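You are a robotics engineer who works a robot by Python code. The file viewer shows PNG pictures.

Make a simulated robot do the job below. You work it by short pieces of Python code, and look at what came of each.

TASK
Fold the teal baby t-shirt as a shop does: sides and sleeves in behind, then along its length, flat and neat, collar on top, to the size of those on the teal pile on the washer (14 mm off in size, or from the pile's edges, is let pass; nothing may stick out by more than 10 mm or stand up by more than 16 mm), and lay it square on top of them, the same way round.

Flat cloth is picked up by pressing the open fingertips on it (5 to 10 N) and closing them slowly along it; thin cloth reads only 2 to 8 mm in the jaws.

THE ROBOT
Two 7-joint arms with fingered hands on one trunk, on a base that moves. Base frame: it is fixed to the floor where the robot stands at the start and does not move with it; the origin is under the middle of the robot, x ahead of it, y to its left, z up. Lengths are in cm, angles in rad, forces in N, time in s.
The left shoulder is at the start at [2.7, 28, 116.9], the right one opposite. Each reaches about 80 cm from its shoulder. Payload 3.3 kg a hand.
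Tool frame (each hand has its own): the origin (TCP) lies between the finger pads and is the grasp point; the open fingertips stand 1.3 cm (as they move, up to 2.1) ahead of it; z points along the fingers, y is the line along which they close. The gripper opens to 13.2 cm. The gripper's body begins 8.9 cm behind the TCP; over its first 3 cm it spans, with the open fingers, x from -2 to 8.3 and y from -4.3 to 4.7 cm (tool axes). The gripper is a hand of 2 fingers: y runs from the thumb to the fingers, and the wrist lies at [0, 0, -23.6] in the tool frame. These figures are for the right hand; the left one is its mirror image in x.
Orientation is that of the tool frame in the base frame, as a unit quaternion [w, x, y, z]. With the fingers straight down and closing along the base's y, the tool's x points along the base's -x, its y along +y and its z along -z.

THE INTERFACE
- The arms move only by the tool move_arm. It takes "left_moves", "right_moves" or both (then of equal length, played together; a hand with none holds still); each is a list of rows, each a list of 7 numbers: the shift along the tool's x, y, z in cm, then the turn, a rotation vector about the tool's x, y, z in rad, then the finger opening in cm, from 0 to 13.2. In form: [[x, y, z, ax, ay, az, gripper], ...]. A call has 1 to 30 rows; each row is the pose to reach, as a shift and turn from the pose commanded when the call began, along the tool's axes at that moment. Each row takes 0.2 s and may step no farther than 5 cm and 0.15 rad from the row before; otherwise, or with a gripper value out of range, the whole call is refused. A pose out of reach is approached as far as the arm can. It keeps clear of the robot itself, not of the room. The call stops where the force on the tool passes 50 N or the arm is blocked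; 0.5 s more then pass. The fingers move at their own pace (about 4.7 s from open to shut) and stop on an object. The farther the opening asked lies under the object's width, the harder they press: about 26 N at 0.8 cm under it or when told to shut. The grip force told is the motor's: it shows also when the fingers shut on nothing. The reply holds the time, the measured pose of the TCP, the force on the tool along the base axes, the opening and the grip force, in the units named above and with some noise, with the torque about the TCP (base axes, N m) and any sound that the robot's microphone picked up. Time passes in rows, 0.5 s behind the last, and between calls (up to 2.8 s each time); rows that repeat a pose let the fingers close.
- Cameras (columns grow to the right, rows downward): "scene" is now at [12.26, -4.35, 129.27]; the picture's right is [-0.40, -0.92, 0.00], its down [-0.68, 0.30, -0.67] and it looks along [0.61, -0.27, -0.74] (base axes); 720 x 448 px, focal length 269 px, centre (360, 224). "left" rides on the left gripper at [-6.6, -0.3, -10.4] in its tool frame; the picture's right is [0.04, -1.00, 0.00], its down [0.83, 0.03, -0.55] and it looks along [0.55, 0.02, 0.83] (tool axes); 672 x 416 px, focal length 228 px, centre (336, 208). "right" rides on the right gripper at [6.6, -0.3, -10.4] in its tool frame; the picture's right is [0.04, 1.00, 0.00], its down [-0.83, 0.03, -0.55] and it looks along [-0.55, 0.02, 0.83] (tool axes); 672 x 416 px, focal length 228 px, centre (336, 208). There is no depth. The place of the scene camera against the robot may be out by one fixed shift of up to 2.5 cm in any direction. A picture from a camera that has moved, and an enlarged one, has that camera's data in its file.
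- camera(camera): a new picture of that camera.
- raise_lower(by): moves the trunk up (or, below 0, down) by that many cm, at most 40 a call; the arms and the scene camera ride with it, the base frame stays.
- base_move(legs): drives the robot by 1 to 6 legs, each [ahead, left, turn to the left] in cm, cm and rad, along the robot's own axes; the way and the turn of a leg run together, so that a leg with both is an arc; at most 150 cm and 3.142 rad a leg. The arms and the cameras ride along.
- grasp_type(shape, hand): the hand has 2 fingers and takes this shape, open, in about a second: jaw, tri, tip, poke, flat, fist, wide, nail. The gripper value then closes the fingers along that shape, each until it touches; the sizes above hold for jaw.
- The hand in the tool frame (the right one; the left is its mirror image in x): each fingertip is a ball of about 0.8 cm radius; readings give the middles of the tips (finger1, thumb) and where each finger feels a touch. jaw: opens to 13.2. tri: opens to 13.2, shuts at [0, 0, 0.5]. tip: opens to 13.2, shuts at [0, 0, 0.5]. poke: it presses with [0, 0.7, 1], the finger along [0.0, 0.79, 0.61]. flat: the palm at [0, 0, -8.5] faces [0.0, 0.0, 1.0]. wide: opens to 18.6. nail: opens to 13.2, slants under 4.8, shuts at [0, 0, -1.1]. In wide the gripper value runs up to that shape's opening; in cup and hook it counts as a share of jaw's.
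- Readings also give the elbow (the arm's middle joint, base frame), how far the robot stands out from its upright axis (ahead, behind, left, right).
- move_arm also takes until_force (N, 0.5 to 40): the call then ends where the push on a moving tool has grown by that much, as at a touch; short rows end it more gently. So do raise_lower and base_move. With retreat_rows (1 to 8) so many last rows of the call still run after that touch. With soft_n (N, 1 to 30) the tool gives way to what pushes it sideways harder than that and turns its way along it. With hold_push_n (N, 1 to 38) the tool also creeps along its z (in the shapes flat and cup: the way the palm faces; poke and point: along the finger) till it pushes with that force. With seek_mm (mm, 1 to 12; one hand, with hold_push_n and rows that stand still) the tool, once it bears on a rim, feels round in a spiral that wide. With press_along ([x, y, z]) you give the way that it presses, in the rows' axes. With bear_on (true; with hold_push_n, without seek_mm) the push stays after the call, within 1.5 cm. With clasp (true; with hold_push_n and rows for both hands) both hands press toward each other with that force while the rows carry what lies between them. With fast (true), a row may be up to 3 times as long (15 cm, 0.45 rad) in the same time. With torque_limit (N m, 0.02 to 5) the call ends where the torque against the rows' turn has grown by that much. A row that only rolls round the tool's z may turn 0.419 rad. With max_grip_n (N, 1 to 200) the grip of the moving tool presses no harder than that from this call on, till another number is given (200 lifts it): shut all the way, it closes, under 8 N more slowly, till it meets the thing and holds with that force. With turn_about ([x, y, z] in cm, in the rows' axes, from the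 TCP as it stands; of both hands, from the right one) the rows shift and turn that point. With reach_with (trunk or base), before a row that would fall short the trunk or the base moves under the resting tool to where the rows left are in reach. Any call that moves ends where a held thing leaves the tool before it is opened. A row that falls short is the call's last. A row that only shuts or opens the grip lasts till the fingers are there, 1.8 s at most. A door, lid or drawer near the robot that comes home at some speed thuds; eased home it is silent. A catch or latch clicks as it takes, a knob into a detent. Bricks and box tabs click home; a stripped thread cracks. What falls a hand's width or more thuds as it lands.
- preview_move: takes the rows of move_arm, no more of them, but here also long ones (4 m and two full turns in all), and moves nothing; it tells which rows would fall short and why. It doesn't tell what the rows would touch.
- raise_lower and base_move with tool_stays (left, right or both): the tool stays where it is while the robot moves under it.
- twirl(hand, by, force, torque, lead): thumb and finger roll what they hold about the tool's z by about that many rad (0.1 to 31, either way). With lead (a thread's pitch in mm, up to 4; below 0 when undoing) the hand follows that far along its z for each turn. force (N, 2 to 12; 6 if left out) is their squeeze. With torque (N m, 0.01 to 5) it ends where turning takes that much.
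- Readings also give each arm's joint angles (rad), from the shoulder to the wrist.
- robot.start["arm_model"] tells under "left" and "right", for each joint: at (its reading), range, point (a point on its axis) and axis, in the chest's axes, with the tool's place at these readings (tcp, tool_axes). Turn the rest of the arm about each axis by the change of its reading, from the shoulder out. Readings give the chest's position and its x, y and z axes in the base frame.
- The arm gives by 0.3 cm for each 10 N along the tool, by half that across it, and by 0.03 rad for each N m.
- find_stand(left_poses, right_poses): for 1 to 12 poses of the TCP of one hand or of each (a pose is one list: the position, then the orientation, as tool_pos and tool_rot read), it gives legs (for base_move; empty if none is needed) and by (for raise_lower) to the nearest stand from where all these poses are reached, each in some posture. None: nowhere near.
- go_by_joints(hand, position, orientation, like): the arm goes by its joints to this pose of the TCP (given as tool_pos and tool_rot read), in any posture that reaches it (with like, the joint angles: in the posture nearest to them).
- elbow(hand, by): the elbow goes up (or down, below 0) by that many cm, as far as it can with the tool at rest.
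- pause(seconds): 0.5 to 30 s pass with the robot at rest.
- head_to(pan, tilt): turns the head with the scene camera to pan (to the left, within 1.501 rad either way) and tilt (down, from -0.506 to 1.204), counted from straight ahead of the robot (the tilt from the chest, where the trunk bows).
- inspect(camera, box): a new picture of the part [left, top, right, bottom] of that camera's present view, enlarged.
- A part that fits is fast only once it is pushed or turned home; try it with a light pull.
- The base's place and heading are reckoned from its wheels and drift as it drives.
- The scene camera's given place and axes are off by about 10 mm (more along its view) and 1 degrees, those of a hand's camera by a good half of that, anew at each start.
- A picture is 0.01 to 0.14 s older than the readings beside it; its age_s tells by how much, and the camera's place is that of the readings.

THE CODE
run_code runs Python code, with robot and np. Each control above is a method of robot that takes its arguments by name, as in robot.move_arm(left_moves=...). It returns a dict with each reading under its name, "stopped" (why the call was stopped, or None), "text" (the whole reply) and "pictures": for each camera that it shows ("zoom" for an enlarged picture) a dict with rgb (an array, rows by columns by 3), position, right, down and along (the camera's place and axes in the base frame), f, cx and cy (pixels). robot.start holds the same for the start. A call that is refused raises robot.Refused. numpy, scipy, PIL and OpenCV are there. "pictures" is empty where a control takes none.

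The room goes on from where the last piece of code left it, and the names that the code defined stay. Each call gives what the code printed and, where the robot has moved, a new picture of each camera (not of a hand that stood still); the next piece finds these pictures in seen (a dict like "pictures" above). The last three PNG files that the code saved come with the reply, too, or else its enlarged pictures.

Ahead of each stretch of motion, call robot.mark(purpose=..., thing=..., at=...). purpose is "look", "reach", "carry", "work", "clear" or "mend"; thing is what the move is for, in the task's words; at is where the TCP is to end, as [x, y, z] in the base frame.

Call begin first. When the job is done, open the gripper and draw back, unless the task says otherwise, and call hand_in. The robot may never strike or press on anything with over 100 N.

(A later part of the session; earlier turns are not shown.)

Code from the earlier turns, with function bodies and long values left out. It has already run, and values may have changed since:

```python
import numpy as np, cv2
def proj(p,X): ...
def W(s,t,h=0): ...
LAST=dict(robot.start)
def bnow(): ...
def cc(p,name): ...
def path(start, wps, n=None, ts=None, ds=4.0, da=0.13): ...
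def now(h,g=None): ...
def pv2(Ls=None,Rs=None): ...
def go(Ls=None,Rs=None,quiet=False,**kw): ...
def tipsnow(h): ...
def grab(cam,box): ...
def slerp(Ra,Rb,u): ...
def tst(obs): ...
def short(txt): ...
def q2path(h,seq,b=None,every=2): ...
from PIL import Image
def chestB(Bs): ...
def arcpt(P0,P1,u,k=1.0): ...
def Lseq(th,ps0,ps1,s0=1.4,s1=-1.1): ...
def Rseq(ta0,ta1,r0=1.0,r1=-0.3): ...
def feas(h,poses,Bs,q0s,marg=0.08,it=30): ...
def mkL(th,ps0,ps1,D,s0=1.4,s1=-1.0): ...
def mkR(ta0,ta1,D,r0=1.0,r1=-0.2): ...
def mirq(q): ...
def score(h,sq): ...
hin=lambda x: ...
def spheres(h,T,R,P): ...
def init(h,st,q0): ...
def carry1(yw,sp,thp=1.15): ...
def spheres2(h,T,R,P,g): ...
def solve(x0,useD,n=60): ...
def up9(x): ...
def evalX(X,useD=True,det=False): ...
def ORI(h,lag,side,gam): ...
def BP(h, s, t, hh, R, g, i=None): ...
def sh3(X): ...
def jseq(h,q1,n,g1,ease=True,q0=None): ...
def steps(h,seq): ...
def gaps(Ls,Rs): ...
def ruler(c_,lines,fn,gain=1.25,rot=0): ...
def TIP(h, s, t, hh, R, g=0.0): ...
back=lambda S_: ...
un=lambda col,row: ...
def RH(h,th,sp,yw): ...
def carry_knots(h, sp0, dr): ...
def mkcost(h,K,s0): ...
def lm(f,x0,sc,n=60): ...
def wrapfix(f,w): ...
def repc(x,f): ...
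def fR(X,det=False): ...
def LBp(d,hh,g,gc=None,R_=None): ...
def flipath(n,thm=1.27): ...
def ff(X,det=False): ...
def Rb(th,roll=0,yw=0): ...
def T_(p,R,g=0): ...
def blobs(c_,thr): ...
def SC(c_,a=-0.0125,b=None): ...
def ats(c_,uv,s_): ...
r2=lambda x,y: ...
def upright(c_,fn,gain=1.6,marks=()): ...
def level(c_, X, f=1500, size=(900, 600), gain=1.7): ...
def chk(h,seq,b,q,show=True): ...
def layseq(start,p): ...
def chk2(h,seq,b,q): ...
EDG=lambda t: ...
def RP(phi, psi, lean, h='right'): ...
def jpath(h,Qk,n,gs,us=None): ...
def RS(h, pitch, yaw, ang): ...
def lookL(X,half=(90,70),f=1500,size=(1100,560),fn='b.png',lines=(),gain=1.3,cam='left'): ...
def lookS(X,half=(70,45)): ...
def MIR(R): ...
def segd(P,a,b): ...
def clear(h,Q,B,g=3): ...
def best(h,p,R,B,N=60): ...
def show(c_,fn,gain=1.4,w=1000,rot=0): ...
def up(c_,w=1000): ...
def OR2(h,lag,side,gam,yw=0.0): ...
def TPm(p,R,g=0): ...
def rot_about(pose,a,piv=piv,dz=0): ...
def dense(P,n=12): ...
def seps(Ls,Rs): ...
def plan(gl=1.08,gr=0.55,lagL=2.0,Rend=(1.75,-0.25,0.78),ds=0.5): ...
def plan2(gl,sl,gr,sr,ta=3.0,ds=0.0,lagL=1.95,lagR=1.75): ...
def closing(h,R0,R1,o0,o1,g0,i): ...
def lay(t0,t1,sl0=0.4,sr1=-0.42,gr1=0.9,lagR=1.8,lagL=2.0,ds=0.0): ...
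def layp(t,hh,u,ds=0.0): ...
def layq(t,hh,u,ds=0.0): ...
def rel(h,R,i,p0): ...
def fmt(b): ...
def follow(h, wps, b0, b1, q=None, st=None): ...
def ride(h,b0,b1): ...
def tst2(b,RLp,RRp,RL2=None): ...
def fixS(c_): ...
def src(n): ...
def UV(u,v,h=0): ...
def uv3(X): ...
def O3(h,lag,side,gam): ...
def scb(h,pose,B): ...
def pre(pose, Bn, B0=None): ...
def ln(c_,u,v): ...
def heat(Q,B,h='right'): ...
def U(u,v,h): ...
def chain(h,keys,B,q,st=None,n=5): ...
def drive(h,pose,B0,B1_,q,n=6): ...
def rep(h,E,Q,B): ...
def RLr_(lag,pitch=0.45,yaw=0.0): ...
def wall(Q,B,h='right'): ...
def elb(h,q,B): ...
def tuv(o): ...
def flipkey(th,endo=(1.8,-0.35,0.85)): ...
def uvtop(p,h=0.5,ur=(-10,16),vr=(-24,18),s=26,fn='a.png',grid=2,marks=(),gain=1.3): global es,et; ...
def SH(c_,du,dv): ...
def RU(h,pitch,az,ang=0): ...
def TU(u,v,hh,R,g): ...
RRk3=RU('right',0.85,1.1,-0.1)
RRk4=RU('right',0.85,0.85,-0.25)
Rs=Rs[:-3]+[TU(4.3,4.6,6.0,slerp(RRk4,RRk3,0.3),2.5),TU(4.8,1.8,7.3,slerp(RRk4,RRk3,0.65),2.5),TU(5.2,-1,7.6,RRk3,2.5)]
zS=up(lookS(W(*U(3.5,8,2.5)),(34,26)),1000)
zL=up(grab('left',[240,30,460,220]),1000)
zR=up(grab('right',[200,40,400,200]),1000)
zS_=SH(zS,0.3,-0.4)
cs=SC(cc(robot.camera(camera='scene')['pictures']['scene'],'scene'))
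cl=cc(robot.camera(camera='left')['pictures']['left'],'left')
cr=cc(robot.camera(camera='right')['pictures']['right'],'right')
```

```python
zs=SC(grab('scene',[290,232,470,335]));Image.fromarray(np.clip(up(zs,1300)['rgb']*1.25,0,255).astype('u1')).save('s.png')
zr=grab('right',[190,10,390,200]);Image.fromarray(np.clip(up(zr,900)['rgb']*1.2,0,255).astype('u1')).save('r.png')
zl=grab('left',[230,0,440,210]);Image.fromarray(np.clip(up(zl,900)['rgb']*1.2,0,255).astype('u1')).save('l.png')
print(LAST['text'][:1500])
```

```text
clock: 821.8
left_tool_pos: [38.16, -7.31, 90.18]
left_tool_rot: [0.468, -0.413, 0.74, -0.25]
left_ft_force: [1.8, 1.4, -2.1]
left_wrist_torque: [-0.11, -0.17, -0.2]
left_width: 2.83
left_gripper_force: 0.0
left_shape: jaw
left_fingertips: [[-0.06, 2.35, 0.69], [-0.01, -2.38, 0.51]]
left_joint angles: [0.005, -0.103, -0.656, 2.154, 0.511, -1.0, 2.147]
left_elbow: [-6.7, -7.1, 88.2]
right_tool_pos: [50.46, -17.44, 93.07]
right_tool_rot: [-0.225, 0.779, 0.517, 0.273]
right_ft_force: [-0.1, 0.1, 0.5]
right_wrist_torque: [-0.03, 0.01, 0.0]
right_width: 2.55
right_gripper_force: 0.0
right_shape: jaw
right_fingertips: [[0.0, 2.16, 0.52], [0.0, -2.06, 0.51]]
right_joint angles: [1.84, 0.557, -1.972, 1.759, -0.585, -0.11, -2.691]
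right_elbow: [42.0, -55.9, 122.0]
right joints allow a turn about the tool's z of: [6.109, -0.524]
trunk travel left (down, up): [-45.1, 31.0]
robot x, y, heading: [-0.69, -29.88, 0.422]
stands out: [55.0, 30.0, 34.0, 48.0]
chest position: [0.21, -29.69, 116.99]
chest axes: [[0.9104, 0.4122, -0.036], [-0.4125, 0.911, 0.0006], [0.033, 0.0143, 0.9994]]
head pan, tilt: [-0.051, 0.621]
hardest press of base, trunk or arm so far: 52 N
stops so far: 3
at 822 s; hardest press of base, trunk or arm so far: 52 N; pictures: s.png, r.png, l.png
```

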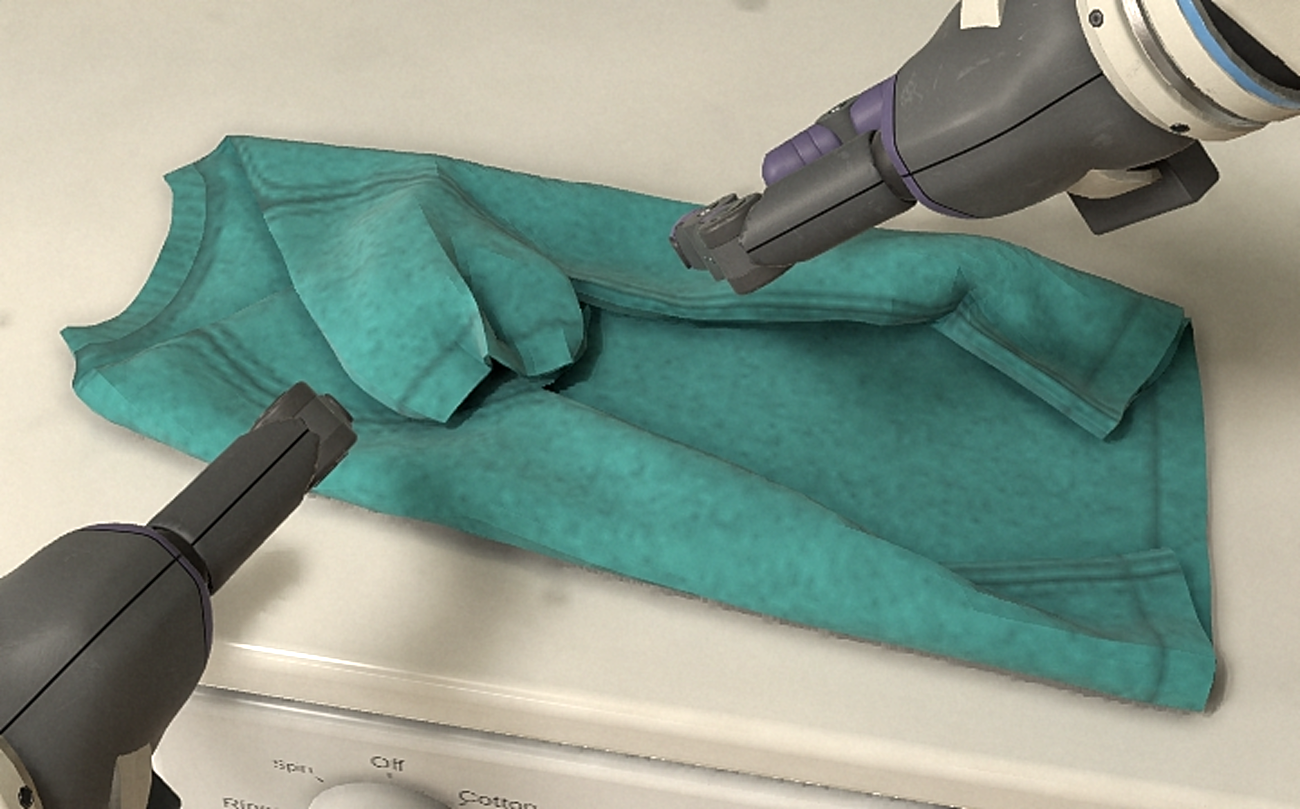

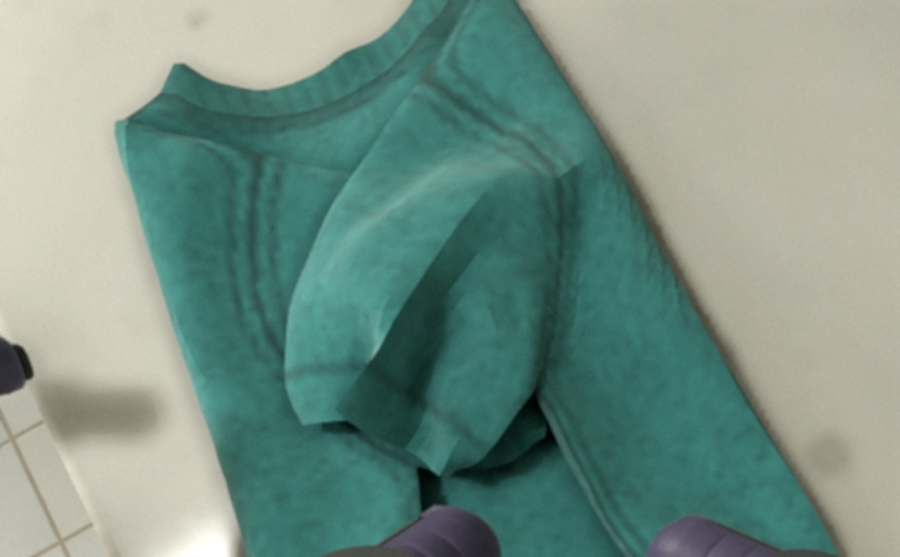

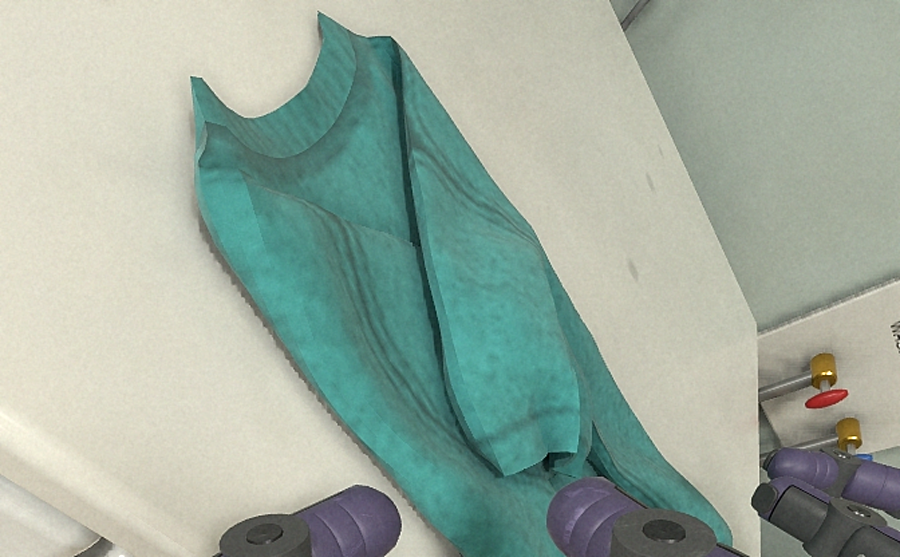

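```python
zr=grab('right',[170,0,400,215])
mk=[[(0.57,7.22)],[(1.85,6.15)],[(3.21,3.84)],[(6.66,4.5)],[(7.9,9.7)],[(-1.3,10.7)],[(2.0,3.3)]]
uvtop(zr,h=1.9,ur=(-5,15),vr=(-2,22),s=42,fn='a.png',marks=mk)
uvtop(SH(zs,0.3,-0.4),h=1.9,ur=(-5,15),vr=(-2,22),s=42,fn='b.png',marks=mk)
print([uv3(t) for t in tipsnow('right')],[uv3(t) for t in tipsnow('left')])
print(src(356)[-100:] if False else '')
import linecache
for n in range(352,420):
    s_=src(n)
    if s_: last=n
print(last);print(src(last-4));print('-----');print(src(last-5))
```

```text
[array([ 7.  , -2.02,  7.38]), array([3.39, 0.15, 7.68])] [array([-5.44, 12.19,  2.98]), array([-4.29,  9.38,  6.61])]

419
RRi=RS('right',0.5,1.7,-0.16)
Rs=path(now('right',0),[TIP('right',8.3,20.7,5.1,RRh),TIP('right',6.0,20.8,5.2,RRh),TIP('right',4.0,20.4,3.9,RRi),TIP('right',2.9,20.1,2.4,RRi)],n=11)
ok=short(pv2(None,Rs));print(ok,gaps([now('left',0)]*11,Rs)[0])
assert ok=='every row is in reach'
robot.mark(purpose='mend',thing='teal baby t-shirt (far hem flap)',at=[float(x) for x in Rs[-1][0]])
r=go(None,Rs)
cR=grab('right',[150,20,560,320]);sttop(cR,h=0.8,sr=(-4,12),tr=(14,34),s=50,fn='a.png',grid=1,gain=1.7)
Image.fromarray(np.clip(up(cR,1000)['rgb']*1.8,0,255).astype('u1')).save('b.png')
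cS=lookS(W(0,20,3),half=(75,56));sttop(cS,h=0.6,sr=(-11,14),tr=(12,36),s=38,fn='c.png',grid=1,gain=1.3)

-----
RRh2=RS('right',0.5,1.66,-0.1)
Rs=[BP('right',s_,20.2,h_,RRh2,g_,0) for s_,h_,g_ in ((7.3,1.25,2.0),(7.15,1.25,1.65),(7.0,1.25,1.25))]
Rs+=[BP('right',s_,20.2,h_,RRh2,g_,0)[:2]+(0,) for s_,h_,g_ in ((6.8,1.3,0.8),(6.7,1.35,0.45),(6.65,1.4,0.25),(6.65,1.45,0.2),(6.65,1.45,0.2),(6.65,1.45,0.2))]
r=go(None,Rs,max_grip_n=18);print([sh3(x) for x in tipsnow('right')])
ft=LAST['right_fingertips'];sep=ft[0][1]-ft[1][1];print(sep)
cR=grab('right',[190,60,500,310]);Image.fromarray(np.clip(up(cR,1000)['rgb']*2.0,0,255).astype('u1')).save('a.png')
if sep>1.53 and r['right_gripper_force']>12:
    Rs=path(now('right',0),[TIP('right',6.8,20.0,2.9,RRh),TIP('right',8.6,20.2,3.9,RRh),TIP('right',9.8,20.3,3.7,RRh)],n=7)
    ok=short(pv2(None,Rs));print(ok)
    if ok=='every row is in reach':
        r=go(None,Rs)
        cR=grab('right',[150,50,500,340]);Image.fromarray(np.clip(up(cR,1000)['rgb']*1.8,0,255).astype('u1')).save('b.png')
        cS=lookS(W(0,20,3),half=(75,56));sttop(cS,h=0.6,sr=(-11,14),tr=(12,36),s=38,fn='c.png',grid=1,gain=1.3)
at 822 s; hardest press of base, trunk or arm so far: 52 N; pictures: a.png, b.png
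```

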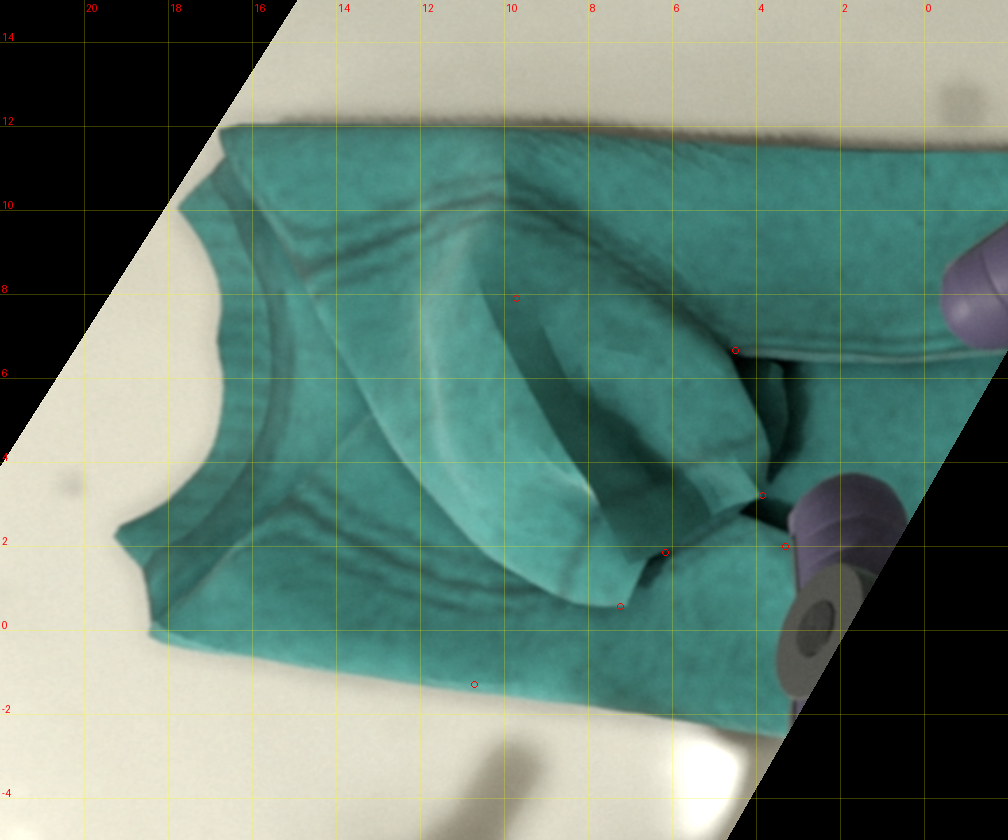

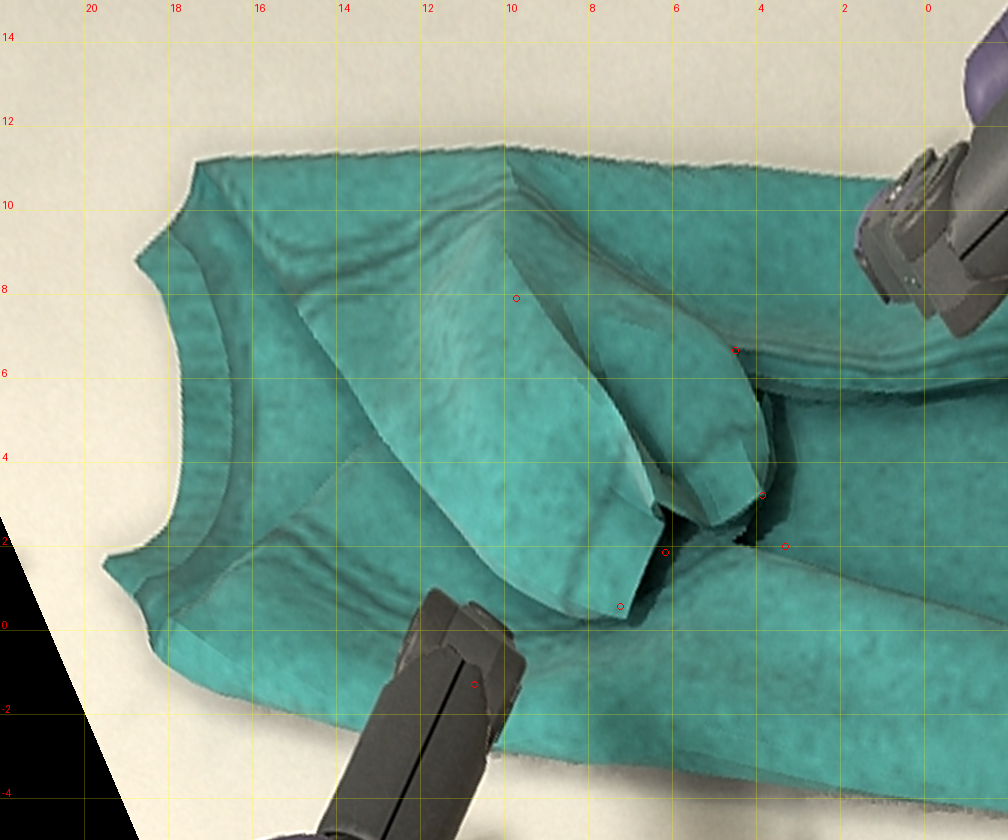

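```python
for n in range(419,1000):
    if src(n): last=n
print(last)
def two(h,A,B_,pitch):
    # pose with ball A (at the -v/+u side) and ball B_ (at the +v side), camera on top
    A=np.array(A,float);B_=np.array(B_,float);d=B_-A;L=np.linalg.norm(d)
    az=np.arctan2(d[1],d[0])-np.pi/2
    l=(W(*U(*B_))-W(*U(*A)))/L
    z0=RU(h,pitch,az,0)[:,2];z=z0-l*(z0@l);z/=np.linalg.norm(z);up_=np.cross(z,l)
    x=up_ if h=='right' else -up_;R=np.c_[x,np.cross(z,x),z];m=(A+B_)/2
    return (W(*U(*m))-0.52*z,R,float(L-1.65))
B=bnow()
for h in ('left','right'):
  for pit in (0.55,0.7,0.85,1.0):
    keys=[two(h,(3.6,4.7,4.5),(1.7,8.9,4.5),pit),two(h,(3.6,4.7,1.45),(1.7,8.9,1.45),pit),two(h,(2.9,4.2,1.45),(-0.2,11.8,1.45),pit)]
    E,Q=chain(h,keys,B,np.array(LAST[h+'_joint angles']),st=now(h),n=6)
    print(h,pit,rep(h,E,Q,B),Q[-1].round(2),clear(h,Q,B)[1].min().round(1))
```

```text
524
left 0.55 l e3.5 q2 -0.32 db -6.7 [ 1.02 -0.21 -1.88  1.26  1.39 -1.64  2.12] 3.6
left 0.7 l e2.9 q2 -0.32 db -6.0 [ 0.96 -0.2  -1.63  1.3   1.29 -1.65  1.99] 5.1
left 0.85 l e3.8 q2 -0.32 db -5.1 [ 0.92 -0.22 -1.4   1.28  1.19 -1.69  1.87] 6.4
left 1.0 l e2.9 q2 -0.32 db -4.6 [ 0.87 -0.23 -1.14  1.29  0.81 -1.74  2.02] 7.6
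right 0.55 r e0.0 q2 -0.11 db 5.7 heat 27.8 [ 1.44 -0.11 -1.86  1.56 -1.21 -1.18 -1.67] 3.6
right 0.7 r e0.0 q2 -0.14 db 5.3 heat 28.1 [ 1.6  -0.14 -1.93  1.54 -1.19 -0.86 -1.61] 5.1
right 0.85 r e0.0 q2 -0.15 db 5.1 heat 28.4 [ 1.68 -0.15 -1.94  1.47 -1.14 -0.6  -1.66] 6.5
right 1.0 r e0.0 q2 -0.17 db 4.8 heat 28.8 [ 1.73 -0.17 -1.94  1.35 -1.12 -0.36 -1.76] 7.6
at 822 s; hardest press of base, trunk or arm so far: 52 N; pictures: none, as the robot has not moved
```

```python
pit=0.9
k0=two('right',(4.0,3.2,5.6),(1.7,7.2,5.6),pit);k1=two('right',(3.65,4.7,3.9),(1.7,8.9,3.9),pit);k2=two('right',(3.65,4.7,2.7),(1.7,8.9,2.7),pit)
Rs=path(now('right'),[k0,k1,k2],n=10)
RLp=RU('left',0.55,-0.45,0.7)
Ls=path(now('left'),[TU(-5.8,15.5,7.0,RU('left',0.5,-0.35,0.85),2.8),TU(-4.5,19,7.5,RLp,2.8)],n=7);Ls+=[Ls[-1]]*3
print(steps('right',Rs),steps('left',Ls),short(pv2(Ls,Rs)),gaps(Ls,Rs))
Q=q2path('right',Rs);print(rep('right',np.zeros(1),Q,B),wall(Q,B).min());Q=q2path('left',Ls);print(clear('left',Q,B))
```

```text
(np.float64(1.82), np.float64(0.064)) (np.float64(1.47), np.float64(0.075)) [('left', '3, 4, 5, 6, 7, 8, 9, 10', " meet the robot's body")] (array([10.7, 10.7, 10.7, 10.4,  9.8,  9.4,  9.2,  7.9,  6.3,  6.2]), {'left': array([3. , 3.7, 4.2, 4. , 4. , 3.9, 3.8, 3.8, 3.8, 3.8]), 'right': array([6.5, 6.4, 6.3, 6.1, 5.8, 5.5, 5.1, 4.7, 3.6, 1.8])})
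r e0.0 q2 -0.07 db 6.2 heat 27.7 27.89999999999999
(array([26.71718649, 25.43350576, 24.11221714, 23.02459885, 22.20025819,
       20.19166296, 17.76915591, 17.76915591, 17.76915591, 17.76915591]), array([ 9.9190714 , 10.6521035 , 11.16591519, 10.64728375, 10.33635703,
        9.79430312,  9.23295934,  9.23295934,  9.23295934,  9.23295934]), array([-0.69445209,  1.42921413, -5.65252214, -5.88302354, -3.87790863,
       -0.92536232,  1.80219832,  1.80219832,  1.80219832,  1.80219832]))
at 822 s; hardest press of base, trunk or arm so far: 52 N; pictures: scene
```

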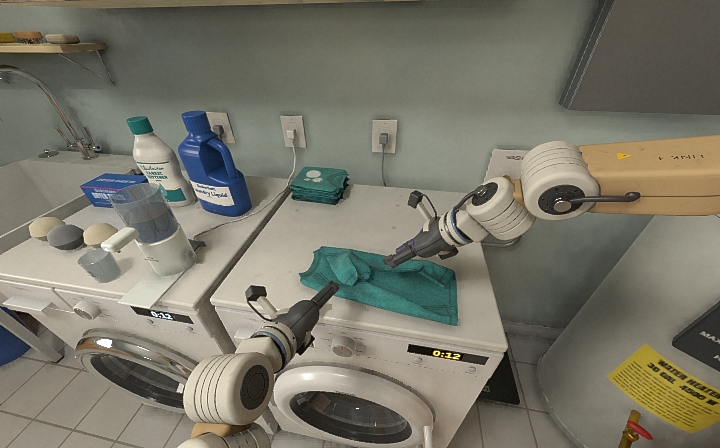

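```python
k3=two('right',(3.65,4.7,1.45),(1.7,8.9,1.42),pit);k4=two('right',(2.9,4.2,1.45),(-0.2,11.8,1.42),pit)
Rall=Rs+path(k2,[k3,k4],n=6)
print(gaps([now('left')]*len(Rall),Rall)[0])
for (u_,v_,h_,p_,a_,g_) in [(-5,17,5.5,0.45,-0.3,1.1),(-4.5,18,6,0.45,-0.45,1.15),(-3.5,18.5,7,0.45,-0.55,1.2),(-3,19,7,0.45,-0.7,1.1)]:
    Ls=path(now('left'),[TU(u_,v_,h_,RU('left',p_,a_,g_),2.8)],n=7);Ls+=[Ls[-1]]*9
    Q=q2path('left',Ls);print(short(pv2(Ls,None)),gaps(Ls,Rall)[0].min(),[x.min().round(1) for x in clear('left',Q,B)],Q[-1].round(2))
```

```text
[ 9.6  8.8  7.8  6.8  5.7  4.6  3.5  2.5  1.5  0.5 -0.  -0.3 -0.4 -0.9
 -1.5 -1.5]
[('left', '6, 7, 8, 9, 10, 11, 12, 13, 14', " meet the robot's body")] 3.2 [np.float64(20.9), np.float64(9.1), np.float64(-7.2)] [ 0.09 -0.38  0.3   2.16 -1.17 -1.04  2.98]
[('left', '4, 5, 6, 7, 8, 9, 10, 11, 12, ', " meet the robot's body")] 3.3 [np.float64(18.4), np.float64(7.3), np.float64(-7.0)] [ 0.23 -0.38  0.53  1.98 -1.45 -0.91  2.98]
[('left', '3, 4, 5, 6, 7, 8, 9, 10, 11, 1', '(1 is at the shoulder)')] 3.2 [np.float64(17.6), np.float64(6.6), np.float64(-6.7)] [ 0.3  -0.38  0.54  1.9  -1.45 -0.92  2.98]
[('left', '3, 4, 5, 6, 7, 8, 9, 10, 11, 1', " meet the robot's body")] 3.9 [np.float64(13.2), np.float64(5.1), np.float64(-6.3)] [ 0.39 -0.04  0.37  1.67 -1.45 -0.6   2.98]
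at 822 s; hardest press of base, trunk or arm so far: 52 N; pictures: scene
```

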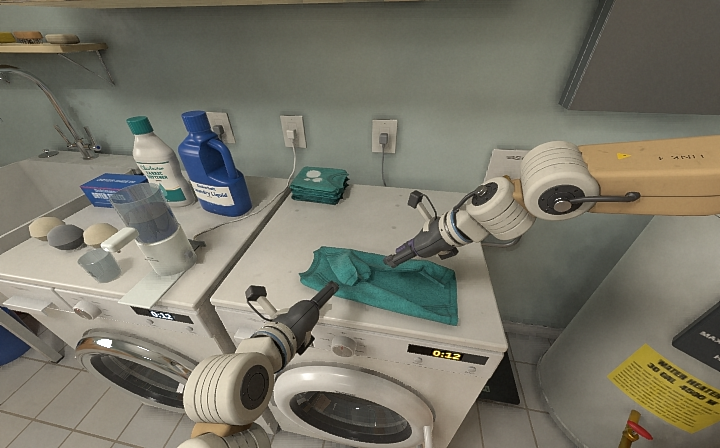

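```python
q0=np.array(LAST['left_joint angles'])
for p_ in (0.45,0.65,0.85):
  for a_ in (-0.3,-0.6,-0.9,-1.2):
    o=[]
    for g_ in (0.6,0.2,-0.2):
        R=RU('left',p_,a_,g_);E,Q=chain('left',[TU(-2.5,20,7.5,R,2.8),TU(4.7,5.5,1.5,R,2.4)],B,q0,st=now('left'),n=6)
        o.append('%s q7 %.1f'%(rep('left',E,Q,B),Q[:,6].max()))
    print(p_,a_,' | '.join(o))
```

```text
0.45 -0.3 l e0.0 q2 -0.29 db -4.9 q7 2.9 | l e0.0 q2 -0.00 db -0.3 q7 2.8 | l e0.0 q2 0.01 db -0.1 q7 2.5
0.45 -0.6 l e1.5 q2 -0.17 db -0.9 q7 2.9 | l e0.0 q2 0.05 db 1.8 q7 2.9 | l e0.0 q2 0.08 db 2.1 q7 2.7
0.45 -0.9 l e2.0 q2 -0.17 db -1.7 q7 2.9 | l e0.0 q2 0.08 db 2.9 q7 2.9 | l e0.0 q2 0.13 db 3.4 q7 2.8
0.45 -1.2 l e2.1 q2 -0.26 db -2.7 q7 2.9 | l e0.0 q2 0.06 db 3.8 q7 2.9 | l e0.0 q2 0.10 db 4.2 q7 2.8
0.65 -0.3 l e3.9 q2 -0.32 db -6.1 q7 2.9 | l e2.8 q2 -0.20 db -2.4 q7 2.9 | l e0.6 q2 -0.03 db 0.4 q7 2.9
0.65 -0.6 l e6.2 q2 -0.32 db -3.4 q7 2.9 | l e2.1 q2 -0.16 db 0.5 q7 2.9 | l e0.0 q2 0.06 db 2.2 q7 2.9
0.65 -0.9 l e4.9 q2 -0.32 db -4.4 q7 2.9 | l e1.1 q2 -0.10 db 0.7 q7 2.9 | l e0.0 q2 0.11 db 3.2 q7 2.9
0.65 -1.2 l e4.1 q2 -0.27 db -2.7 q7 2.9 | l e0.7 q2 -0.16 db 0.3 q7 2.9 | l e0.0 q2 0.06 db 4.2 q7 2.9
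0.85 -0.3 l e0.0 q2 -0.32 db -6.2 q7 2.2 | l e0.0 q2 -0.32 db -6.4 q7 2.2 | l e7.0 q2 -0.32 db -6.3 q7 2.7
0.85 -0.6 l e11.2 q2 -0.32 db -4.8 q7 2.9 | l e6.2 q2 -0.32 db -3.6 q7 2.9 | l e2.9 q2 -0.12 db 0.6 q7 2.9
0.85 -0.9 l e8.4 q2 -0.32 db -3.7 q7 2.9 | l e4.3 q2 -0.27 db -2.4 q7 2.9 | l e1.2 q2 -0.12 db 1.1 q7 2.9
0.85 -1.2 l e6.6 q2 -0.29 db -2.9 q7 2.9 | l e3.0 q2 -0.16 db 0.4 q7 2.9 | l e0.0 q2 -0.04 db 3.2 q7 2.9
at 822 s; hardest press of base, trunk or arm so far: 52 N; pictures: none, as the robot has not moved
```

```python
RLp=RU('left',0.5,-0.9,0.0)
Ls=path(now('left'),[TU(-4.6,15.5,6.3,RU('left',0.45,-0.45,0.45),2.8),TU(-1.5,19.5,7.5,RLp,2.8)],n=12)
Rs=path(now('right'),[k0,k1,k2],n=12)
ok=short(pv2(Ls,Rs));g_=gaps(Ls+[Ls[-1]]*6,Rs+path(k2,[k3,k4],n=6))[0]
print(steps('right',Rs),steps('left',Ls),ok,g_)
assert ok=='every row is in reach' and g_.min()>2
robot.mark(purpose='mend',thing='teal baby t-shirt (far sleeve)',at=[float(x) for x in Rs[-1][0]])
r=go(Ls,Rs);print([uv3(t) for t in tipsnow('right')])
def views(cen=(4,8,1),half=(75,48),gain=1.25,hands=('right','left')):
    global zs,zr,zl
    zs=SH(lookS(W(*U(*cen)),half=half),0.3,-0.4);Image.fromarray(np.clip(up(zs,1200)['rgb']*gain,0,255).astype('u1')).save('s.png')
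    for h in hands:
        f=cc(robot.camera(camera=h)['pictures'][h],h);p=proj(f,W(*U(*cen)));p=np.clip(p,[160,110],[512,306])
        z=grab(h,[int(p[0]-160),int(p[1]-110),int(p[0]+160),int(p[1]+110)]);Image.fromarray(np.clip(up(z,960)['rgb']*gain,0,255).astype('u1')).save(h[0]+'.png')
        if h=='right': zr=z
        else: zl=z
views()
```

```text
(np.float64(1.61), np.float64(0.053)) (np.float64(0.97), np.float64(0.125)) every row is in reach [10.3 10.3 10.1  9.8  9.6  9.3  8.9  8.5  8.1  7.5  6.8  7.5  7.6  7.7
  7.5  6.9  6.1  5.3]
t=825.3 stopped=None
L st=[-3.42 19.6 ] h=7.66 F=[2.6, 0.5, -0.8] w=2.66 g=0.1 q=[0.77, 0.55, -0.39, 1.57, -1.23, -0.09, 2.4] tips=[[-0.03, 2.25, 0.59], [0.04, -2.38, 0.51]]
R st=[1.95 6.82] h=3.05 F=[0.1, 0.3, 0.7] w=2.96 g=0.0 q=[1.76, -0.07, -1.94, 1.5, -1.09, -0.48, -1.77] tips=[[0.06, 2.2, 0.48], [0.03, -2.41, 0.48]]
left joints allow a turn about the tool's z of: [5.76, -0.698]
right joints allow a turn about the tool's z of: [5.236, -1.396]
hardest press of base, trunk or arm so far: 52 N
stops so far: 3
[array([3.75, 4.78, 2.72]), array([1.8 , 8.95, 2.68])]
at 825 s; hardest press of base, trunk or arm so far: 52 N; pictures: scene, right, left, s.png, r.png, l.png
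```

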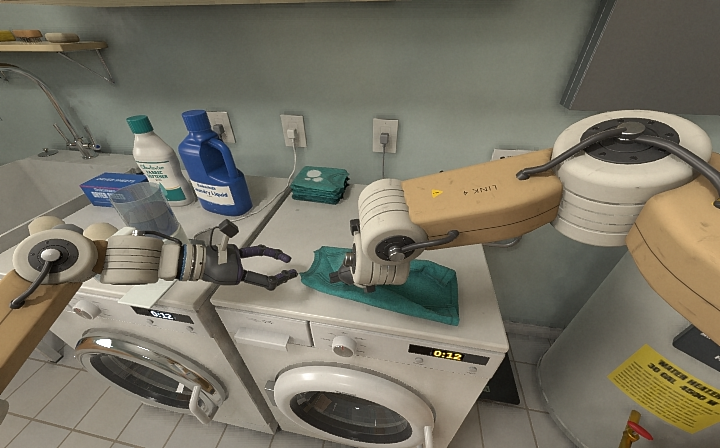

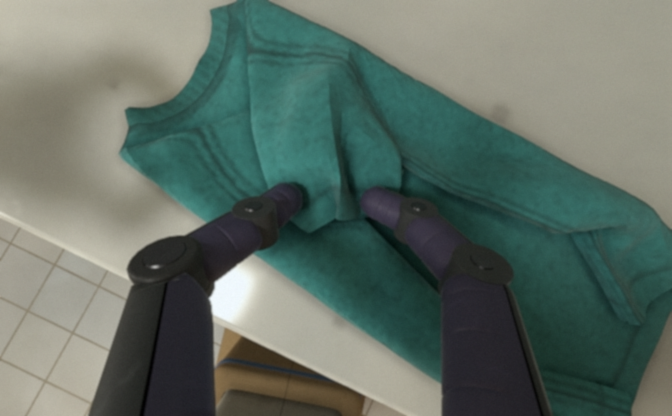

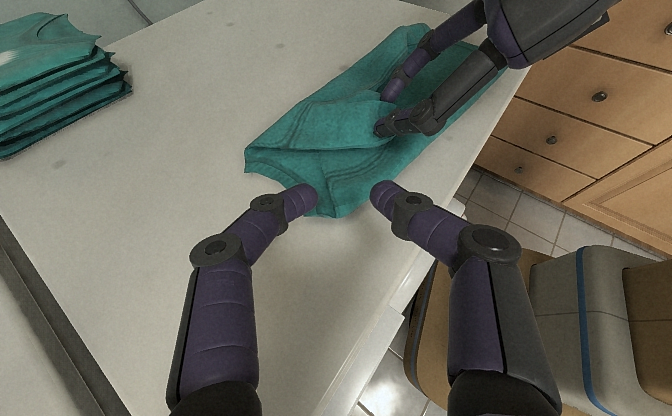

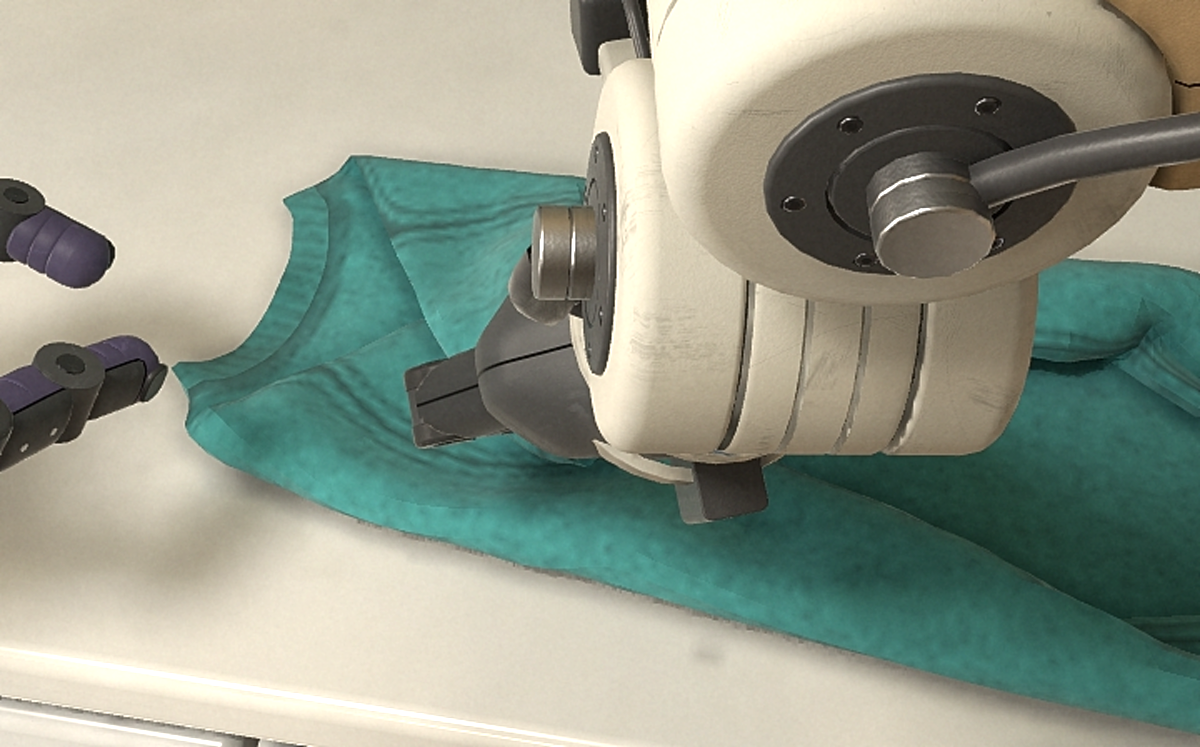

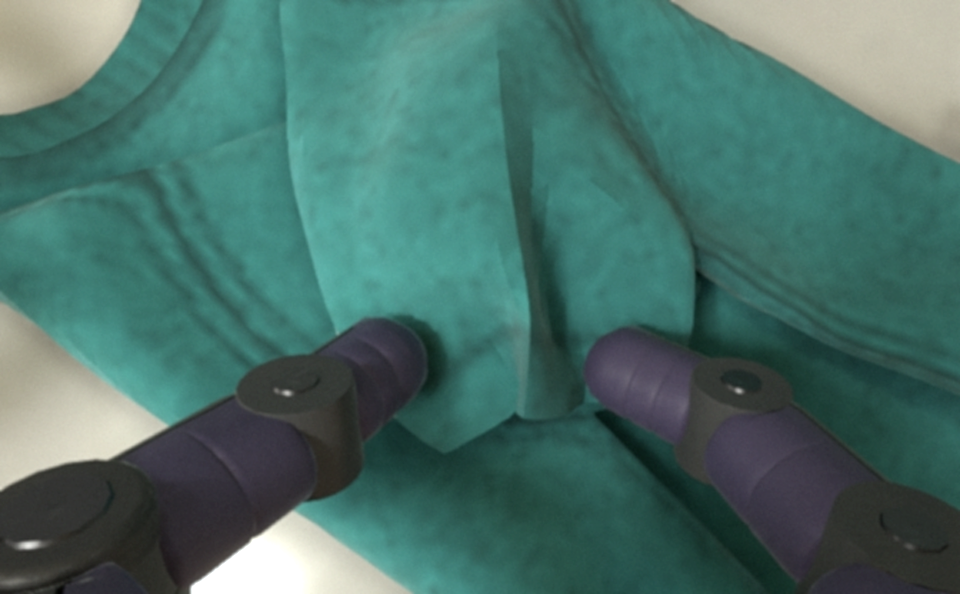

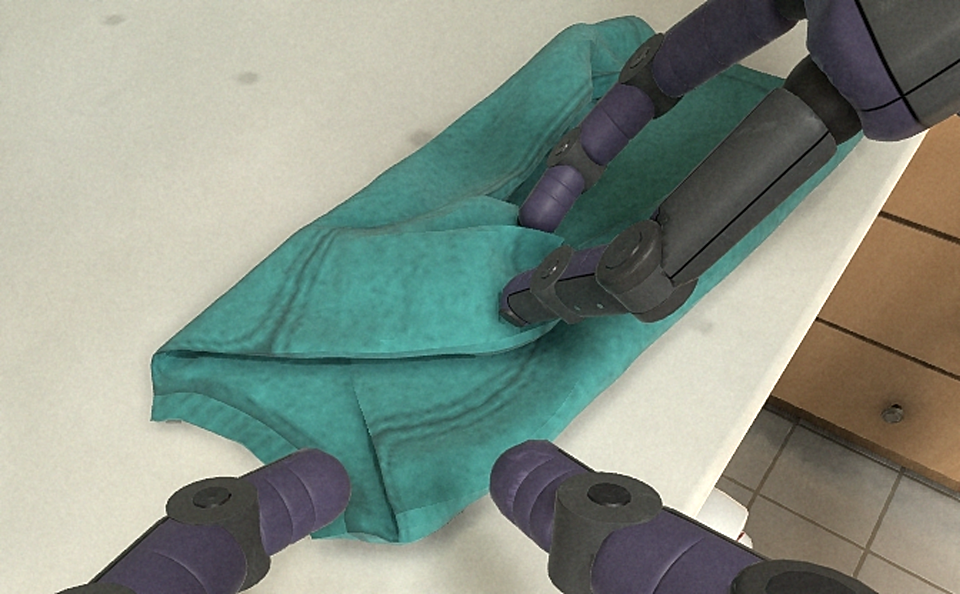

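```python
Rs=[two('right',a,b,pit) for a,b in [((3.7,4.8,2.2),(1.65,8.95,2.15)),((3.7,4.8,1.8),(1.55,9.1,1.72)),((3.65,4.75,1.52),(1.4,9.35,1.45)),((3.55,4.7,1.48),(1.15,9.75,1.42)),((3.45,4.6,1.48),(0.9,10.15,1.42)),((3.35,4.5,1.48),(0.65,10.55,1.42))]]
print([round(a[2],2) for a in Rs])
r=go(None,Rs);print([uv3(t) for t in tipsnow('right')])
views()
```

```text
[2.98, 3.16, 3.47, 3.94, 4.46, 4.98]
t=826.8 stopped=None
L st=[-3.44 19.61] h=7.66 F=[2.5, 0.5, -0.8] w=2.66 g=0.0 q=[0.77, 0.55, -0.39, 1.57, -1.23, -0.09, 2.4] tips=[[-0.03, 2.25, 0.59], [0.04, -2.38, 0.51]]
R st=[1.05 7.5 ] h=1.85 F=[0.2, 0.1, 0.8] w=4.94 g=0.0 q=[1.73, -0.12, -1.95, 1.47, -1.1, -0.51, -1.73] tips=[[0.0, 3.24, 0.46], [-0.04, -3.26, 0.57]]
right joints allow a turn about the tool's z of: [5.236, -1.396]
hardest press of base, trunk or arm so far: 52 N
stops so far: 3
[array([3.27, 4.54, 1.53]), array([ 0.65, 10.49,  1.34])]
at 827 s; hardest press of base, trunk or arm so far: 52 N; pictures: scene, right, s.png, r.png, l.png
```

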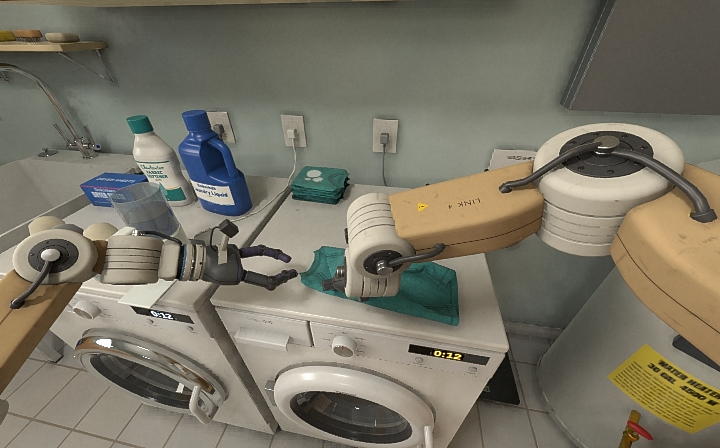

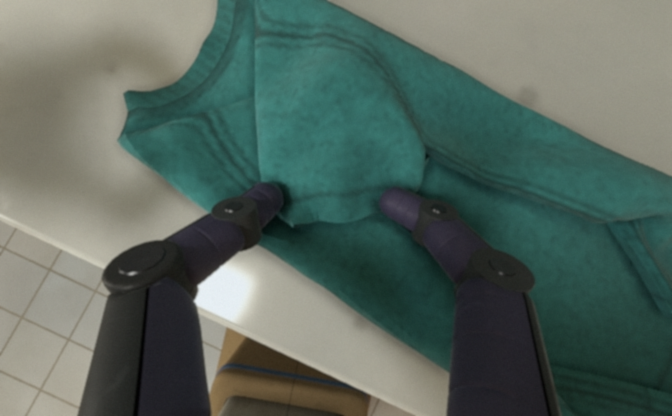

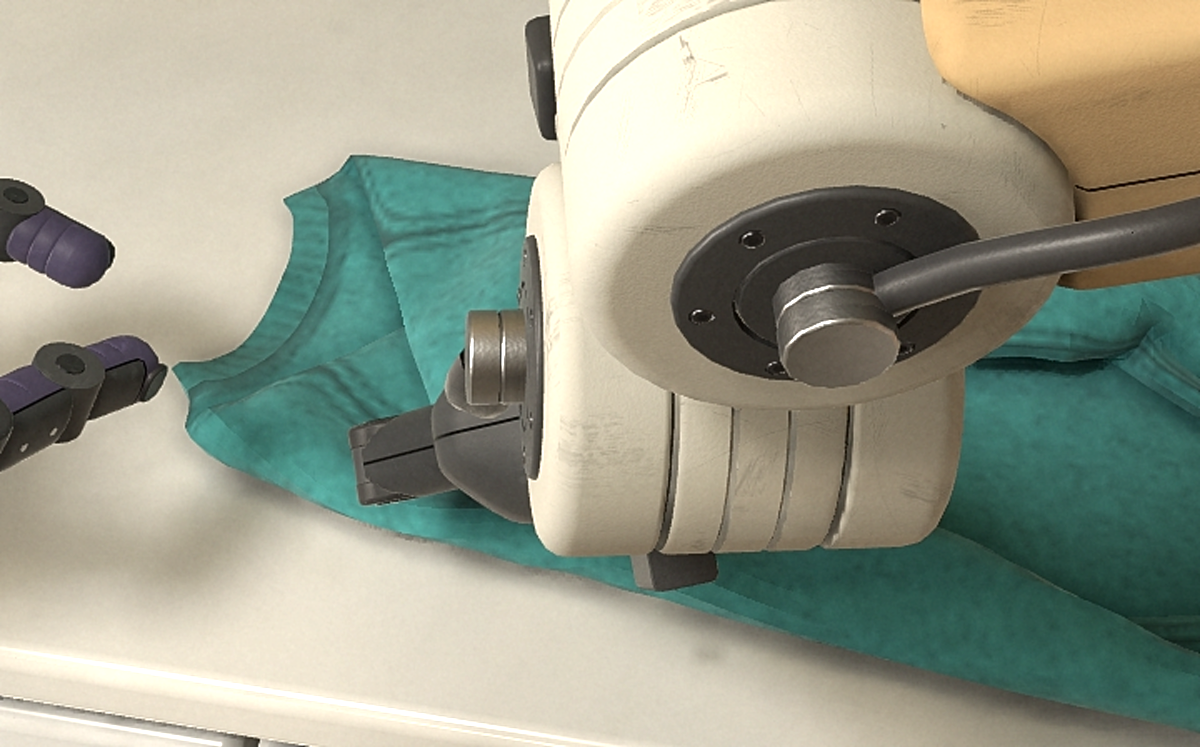

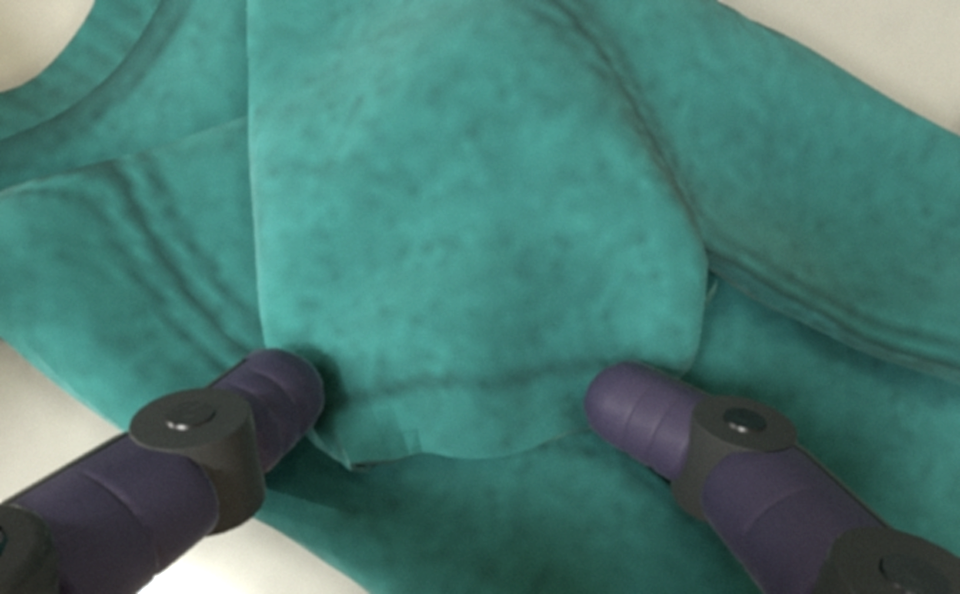

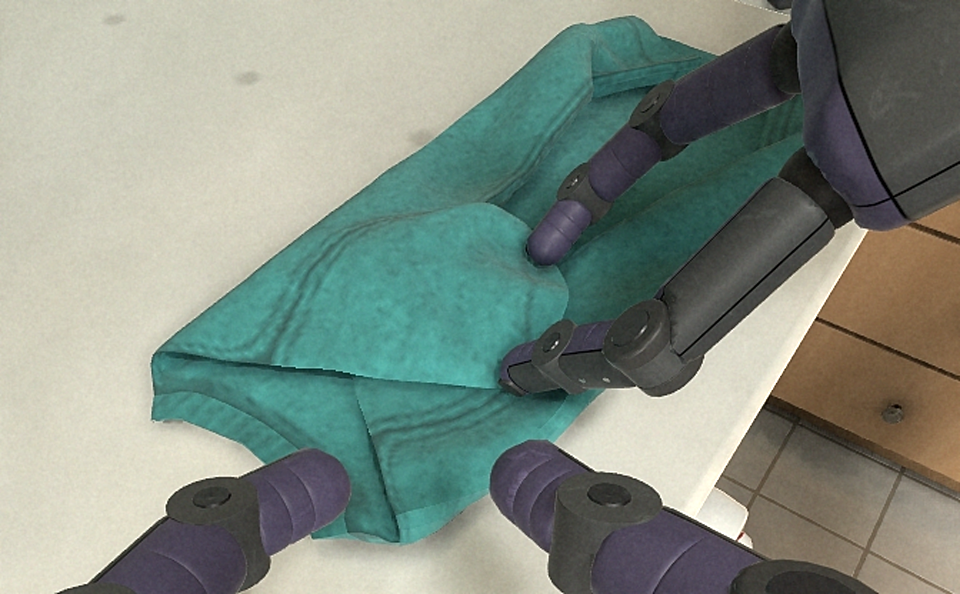

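```python
RRa=RU('right',0.85,1.25,-0.05);RLq=RU('left',0.55,-1.25,-0.1)
p_,R_,g_=now('right')
Rs=path(now('right'),[(p_+np.array([0,0,1.2]),R_,g_+0.3),TU(2,4,5.5,RU('right',0.9,0.6,0),4.5),TU(2.5,-8.5,7.5,RRa,2.8)],n=14)
Ls=[now('left')]*3+path(now('left'),[TU(4.2,9.5,6.5,RLq,2.5)],n=11)
ok=short(pv2(Ls,Rs));g_=gaps(Ls,Rs)[0];Q=q2path('right',Rs)
print(steps('right',Rs),steps('left',Ls),ok,g_,wall(Q,B).min(),Q[-1].round(2),[x.min().round(1) for x in clear('left',q2path('left',Ls),B)])
assert ok=='every row is in reach' and g_.min()>2
robot.mark(purpose='mend',thing='teal baby t-shirt (hem flaps)',at=[float(x) for x in Rs[-1][0]])
r=go(Ls,Rs);views(cen=(4,1,1),half=(95,55))
```

```text
(np.float64(1.75), np.float64(0.059)) (np.float64(1.05), np.float64(0.038)) every row is in reach [ 6.   7.1  8.9  9.6 10.2 10.6 11.  11.5 12.  12.6 13.1 13.7 14.3 14.9] 19.599999999999994 [ 1.91  0.82 -2.1   1.92 -0.5   0.04 -2.98] [np.float64(5.3), np.float64(8.7), np.float64(9.1)]
t=830.1 stopped=None
L st=[ 3.55 10.05] h=6.67 F=[2.5, 0.4, 0.0] w=2.51 g=0.1 q=[1.38, 0.1, -1.06, 0.46, -1.24, 0.43, 1.8] tips=[[0.04, 2.12, 0.59], [-0.02, -2.19, 0.5]]
R st=[ 3.08 -8.74] h=7.82 F=[0.0, 0.2, 0.5] w=2.68 g=0.1 q=[1.88, 0.85, -2.02, 1.93, -0.56, 0.02, -2.99] tips=[[0.02, 2.09, 0.55], [-0.01, -2.32, 0.47]]
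left joints allow a turn about the tool's z of: [6.283, -1.222]
right joints allow a turn about the tool's z of: [6.109, 0.0]
hardest press of base, trunk or arm so far: 52 N
stops so far: 3
at 830 s; hardest press of base, trunk or arm so far: 52 N; pictures: scene, right, left, s.png, r.png, l.png
```

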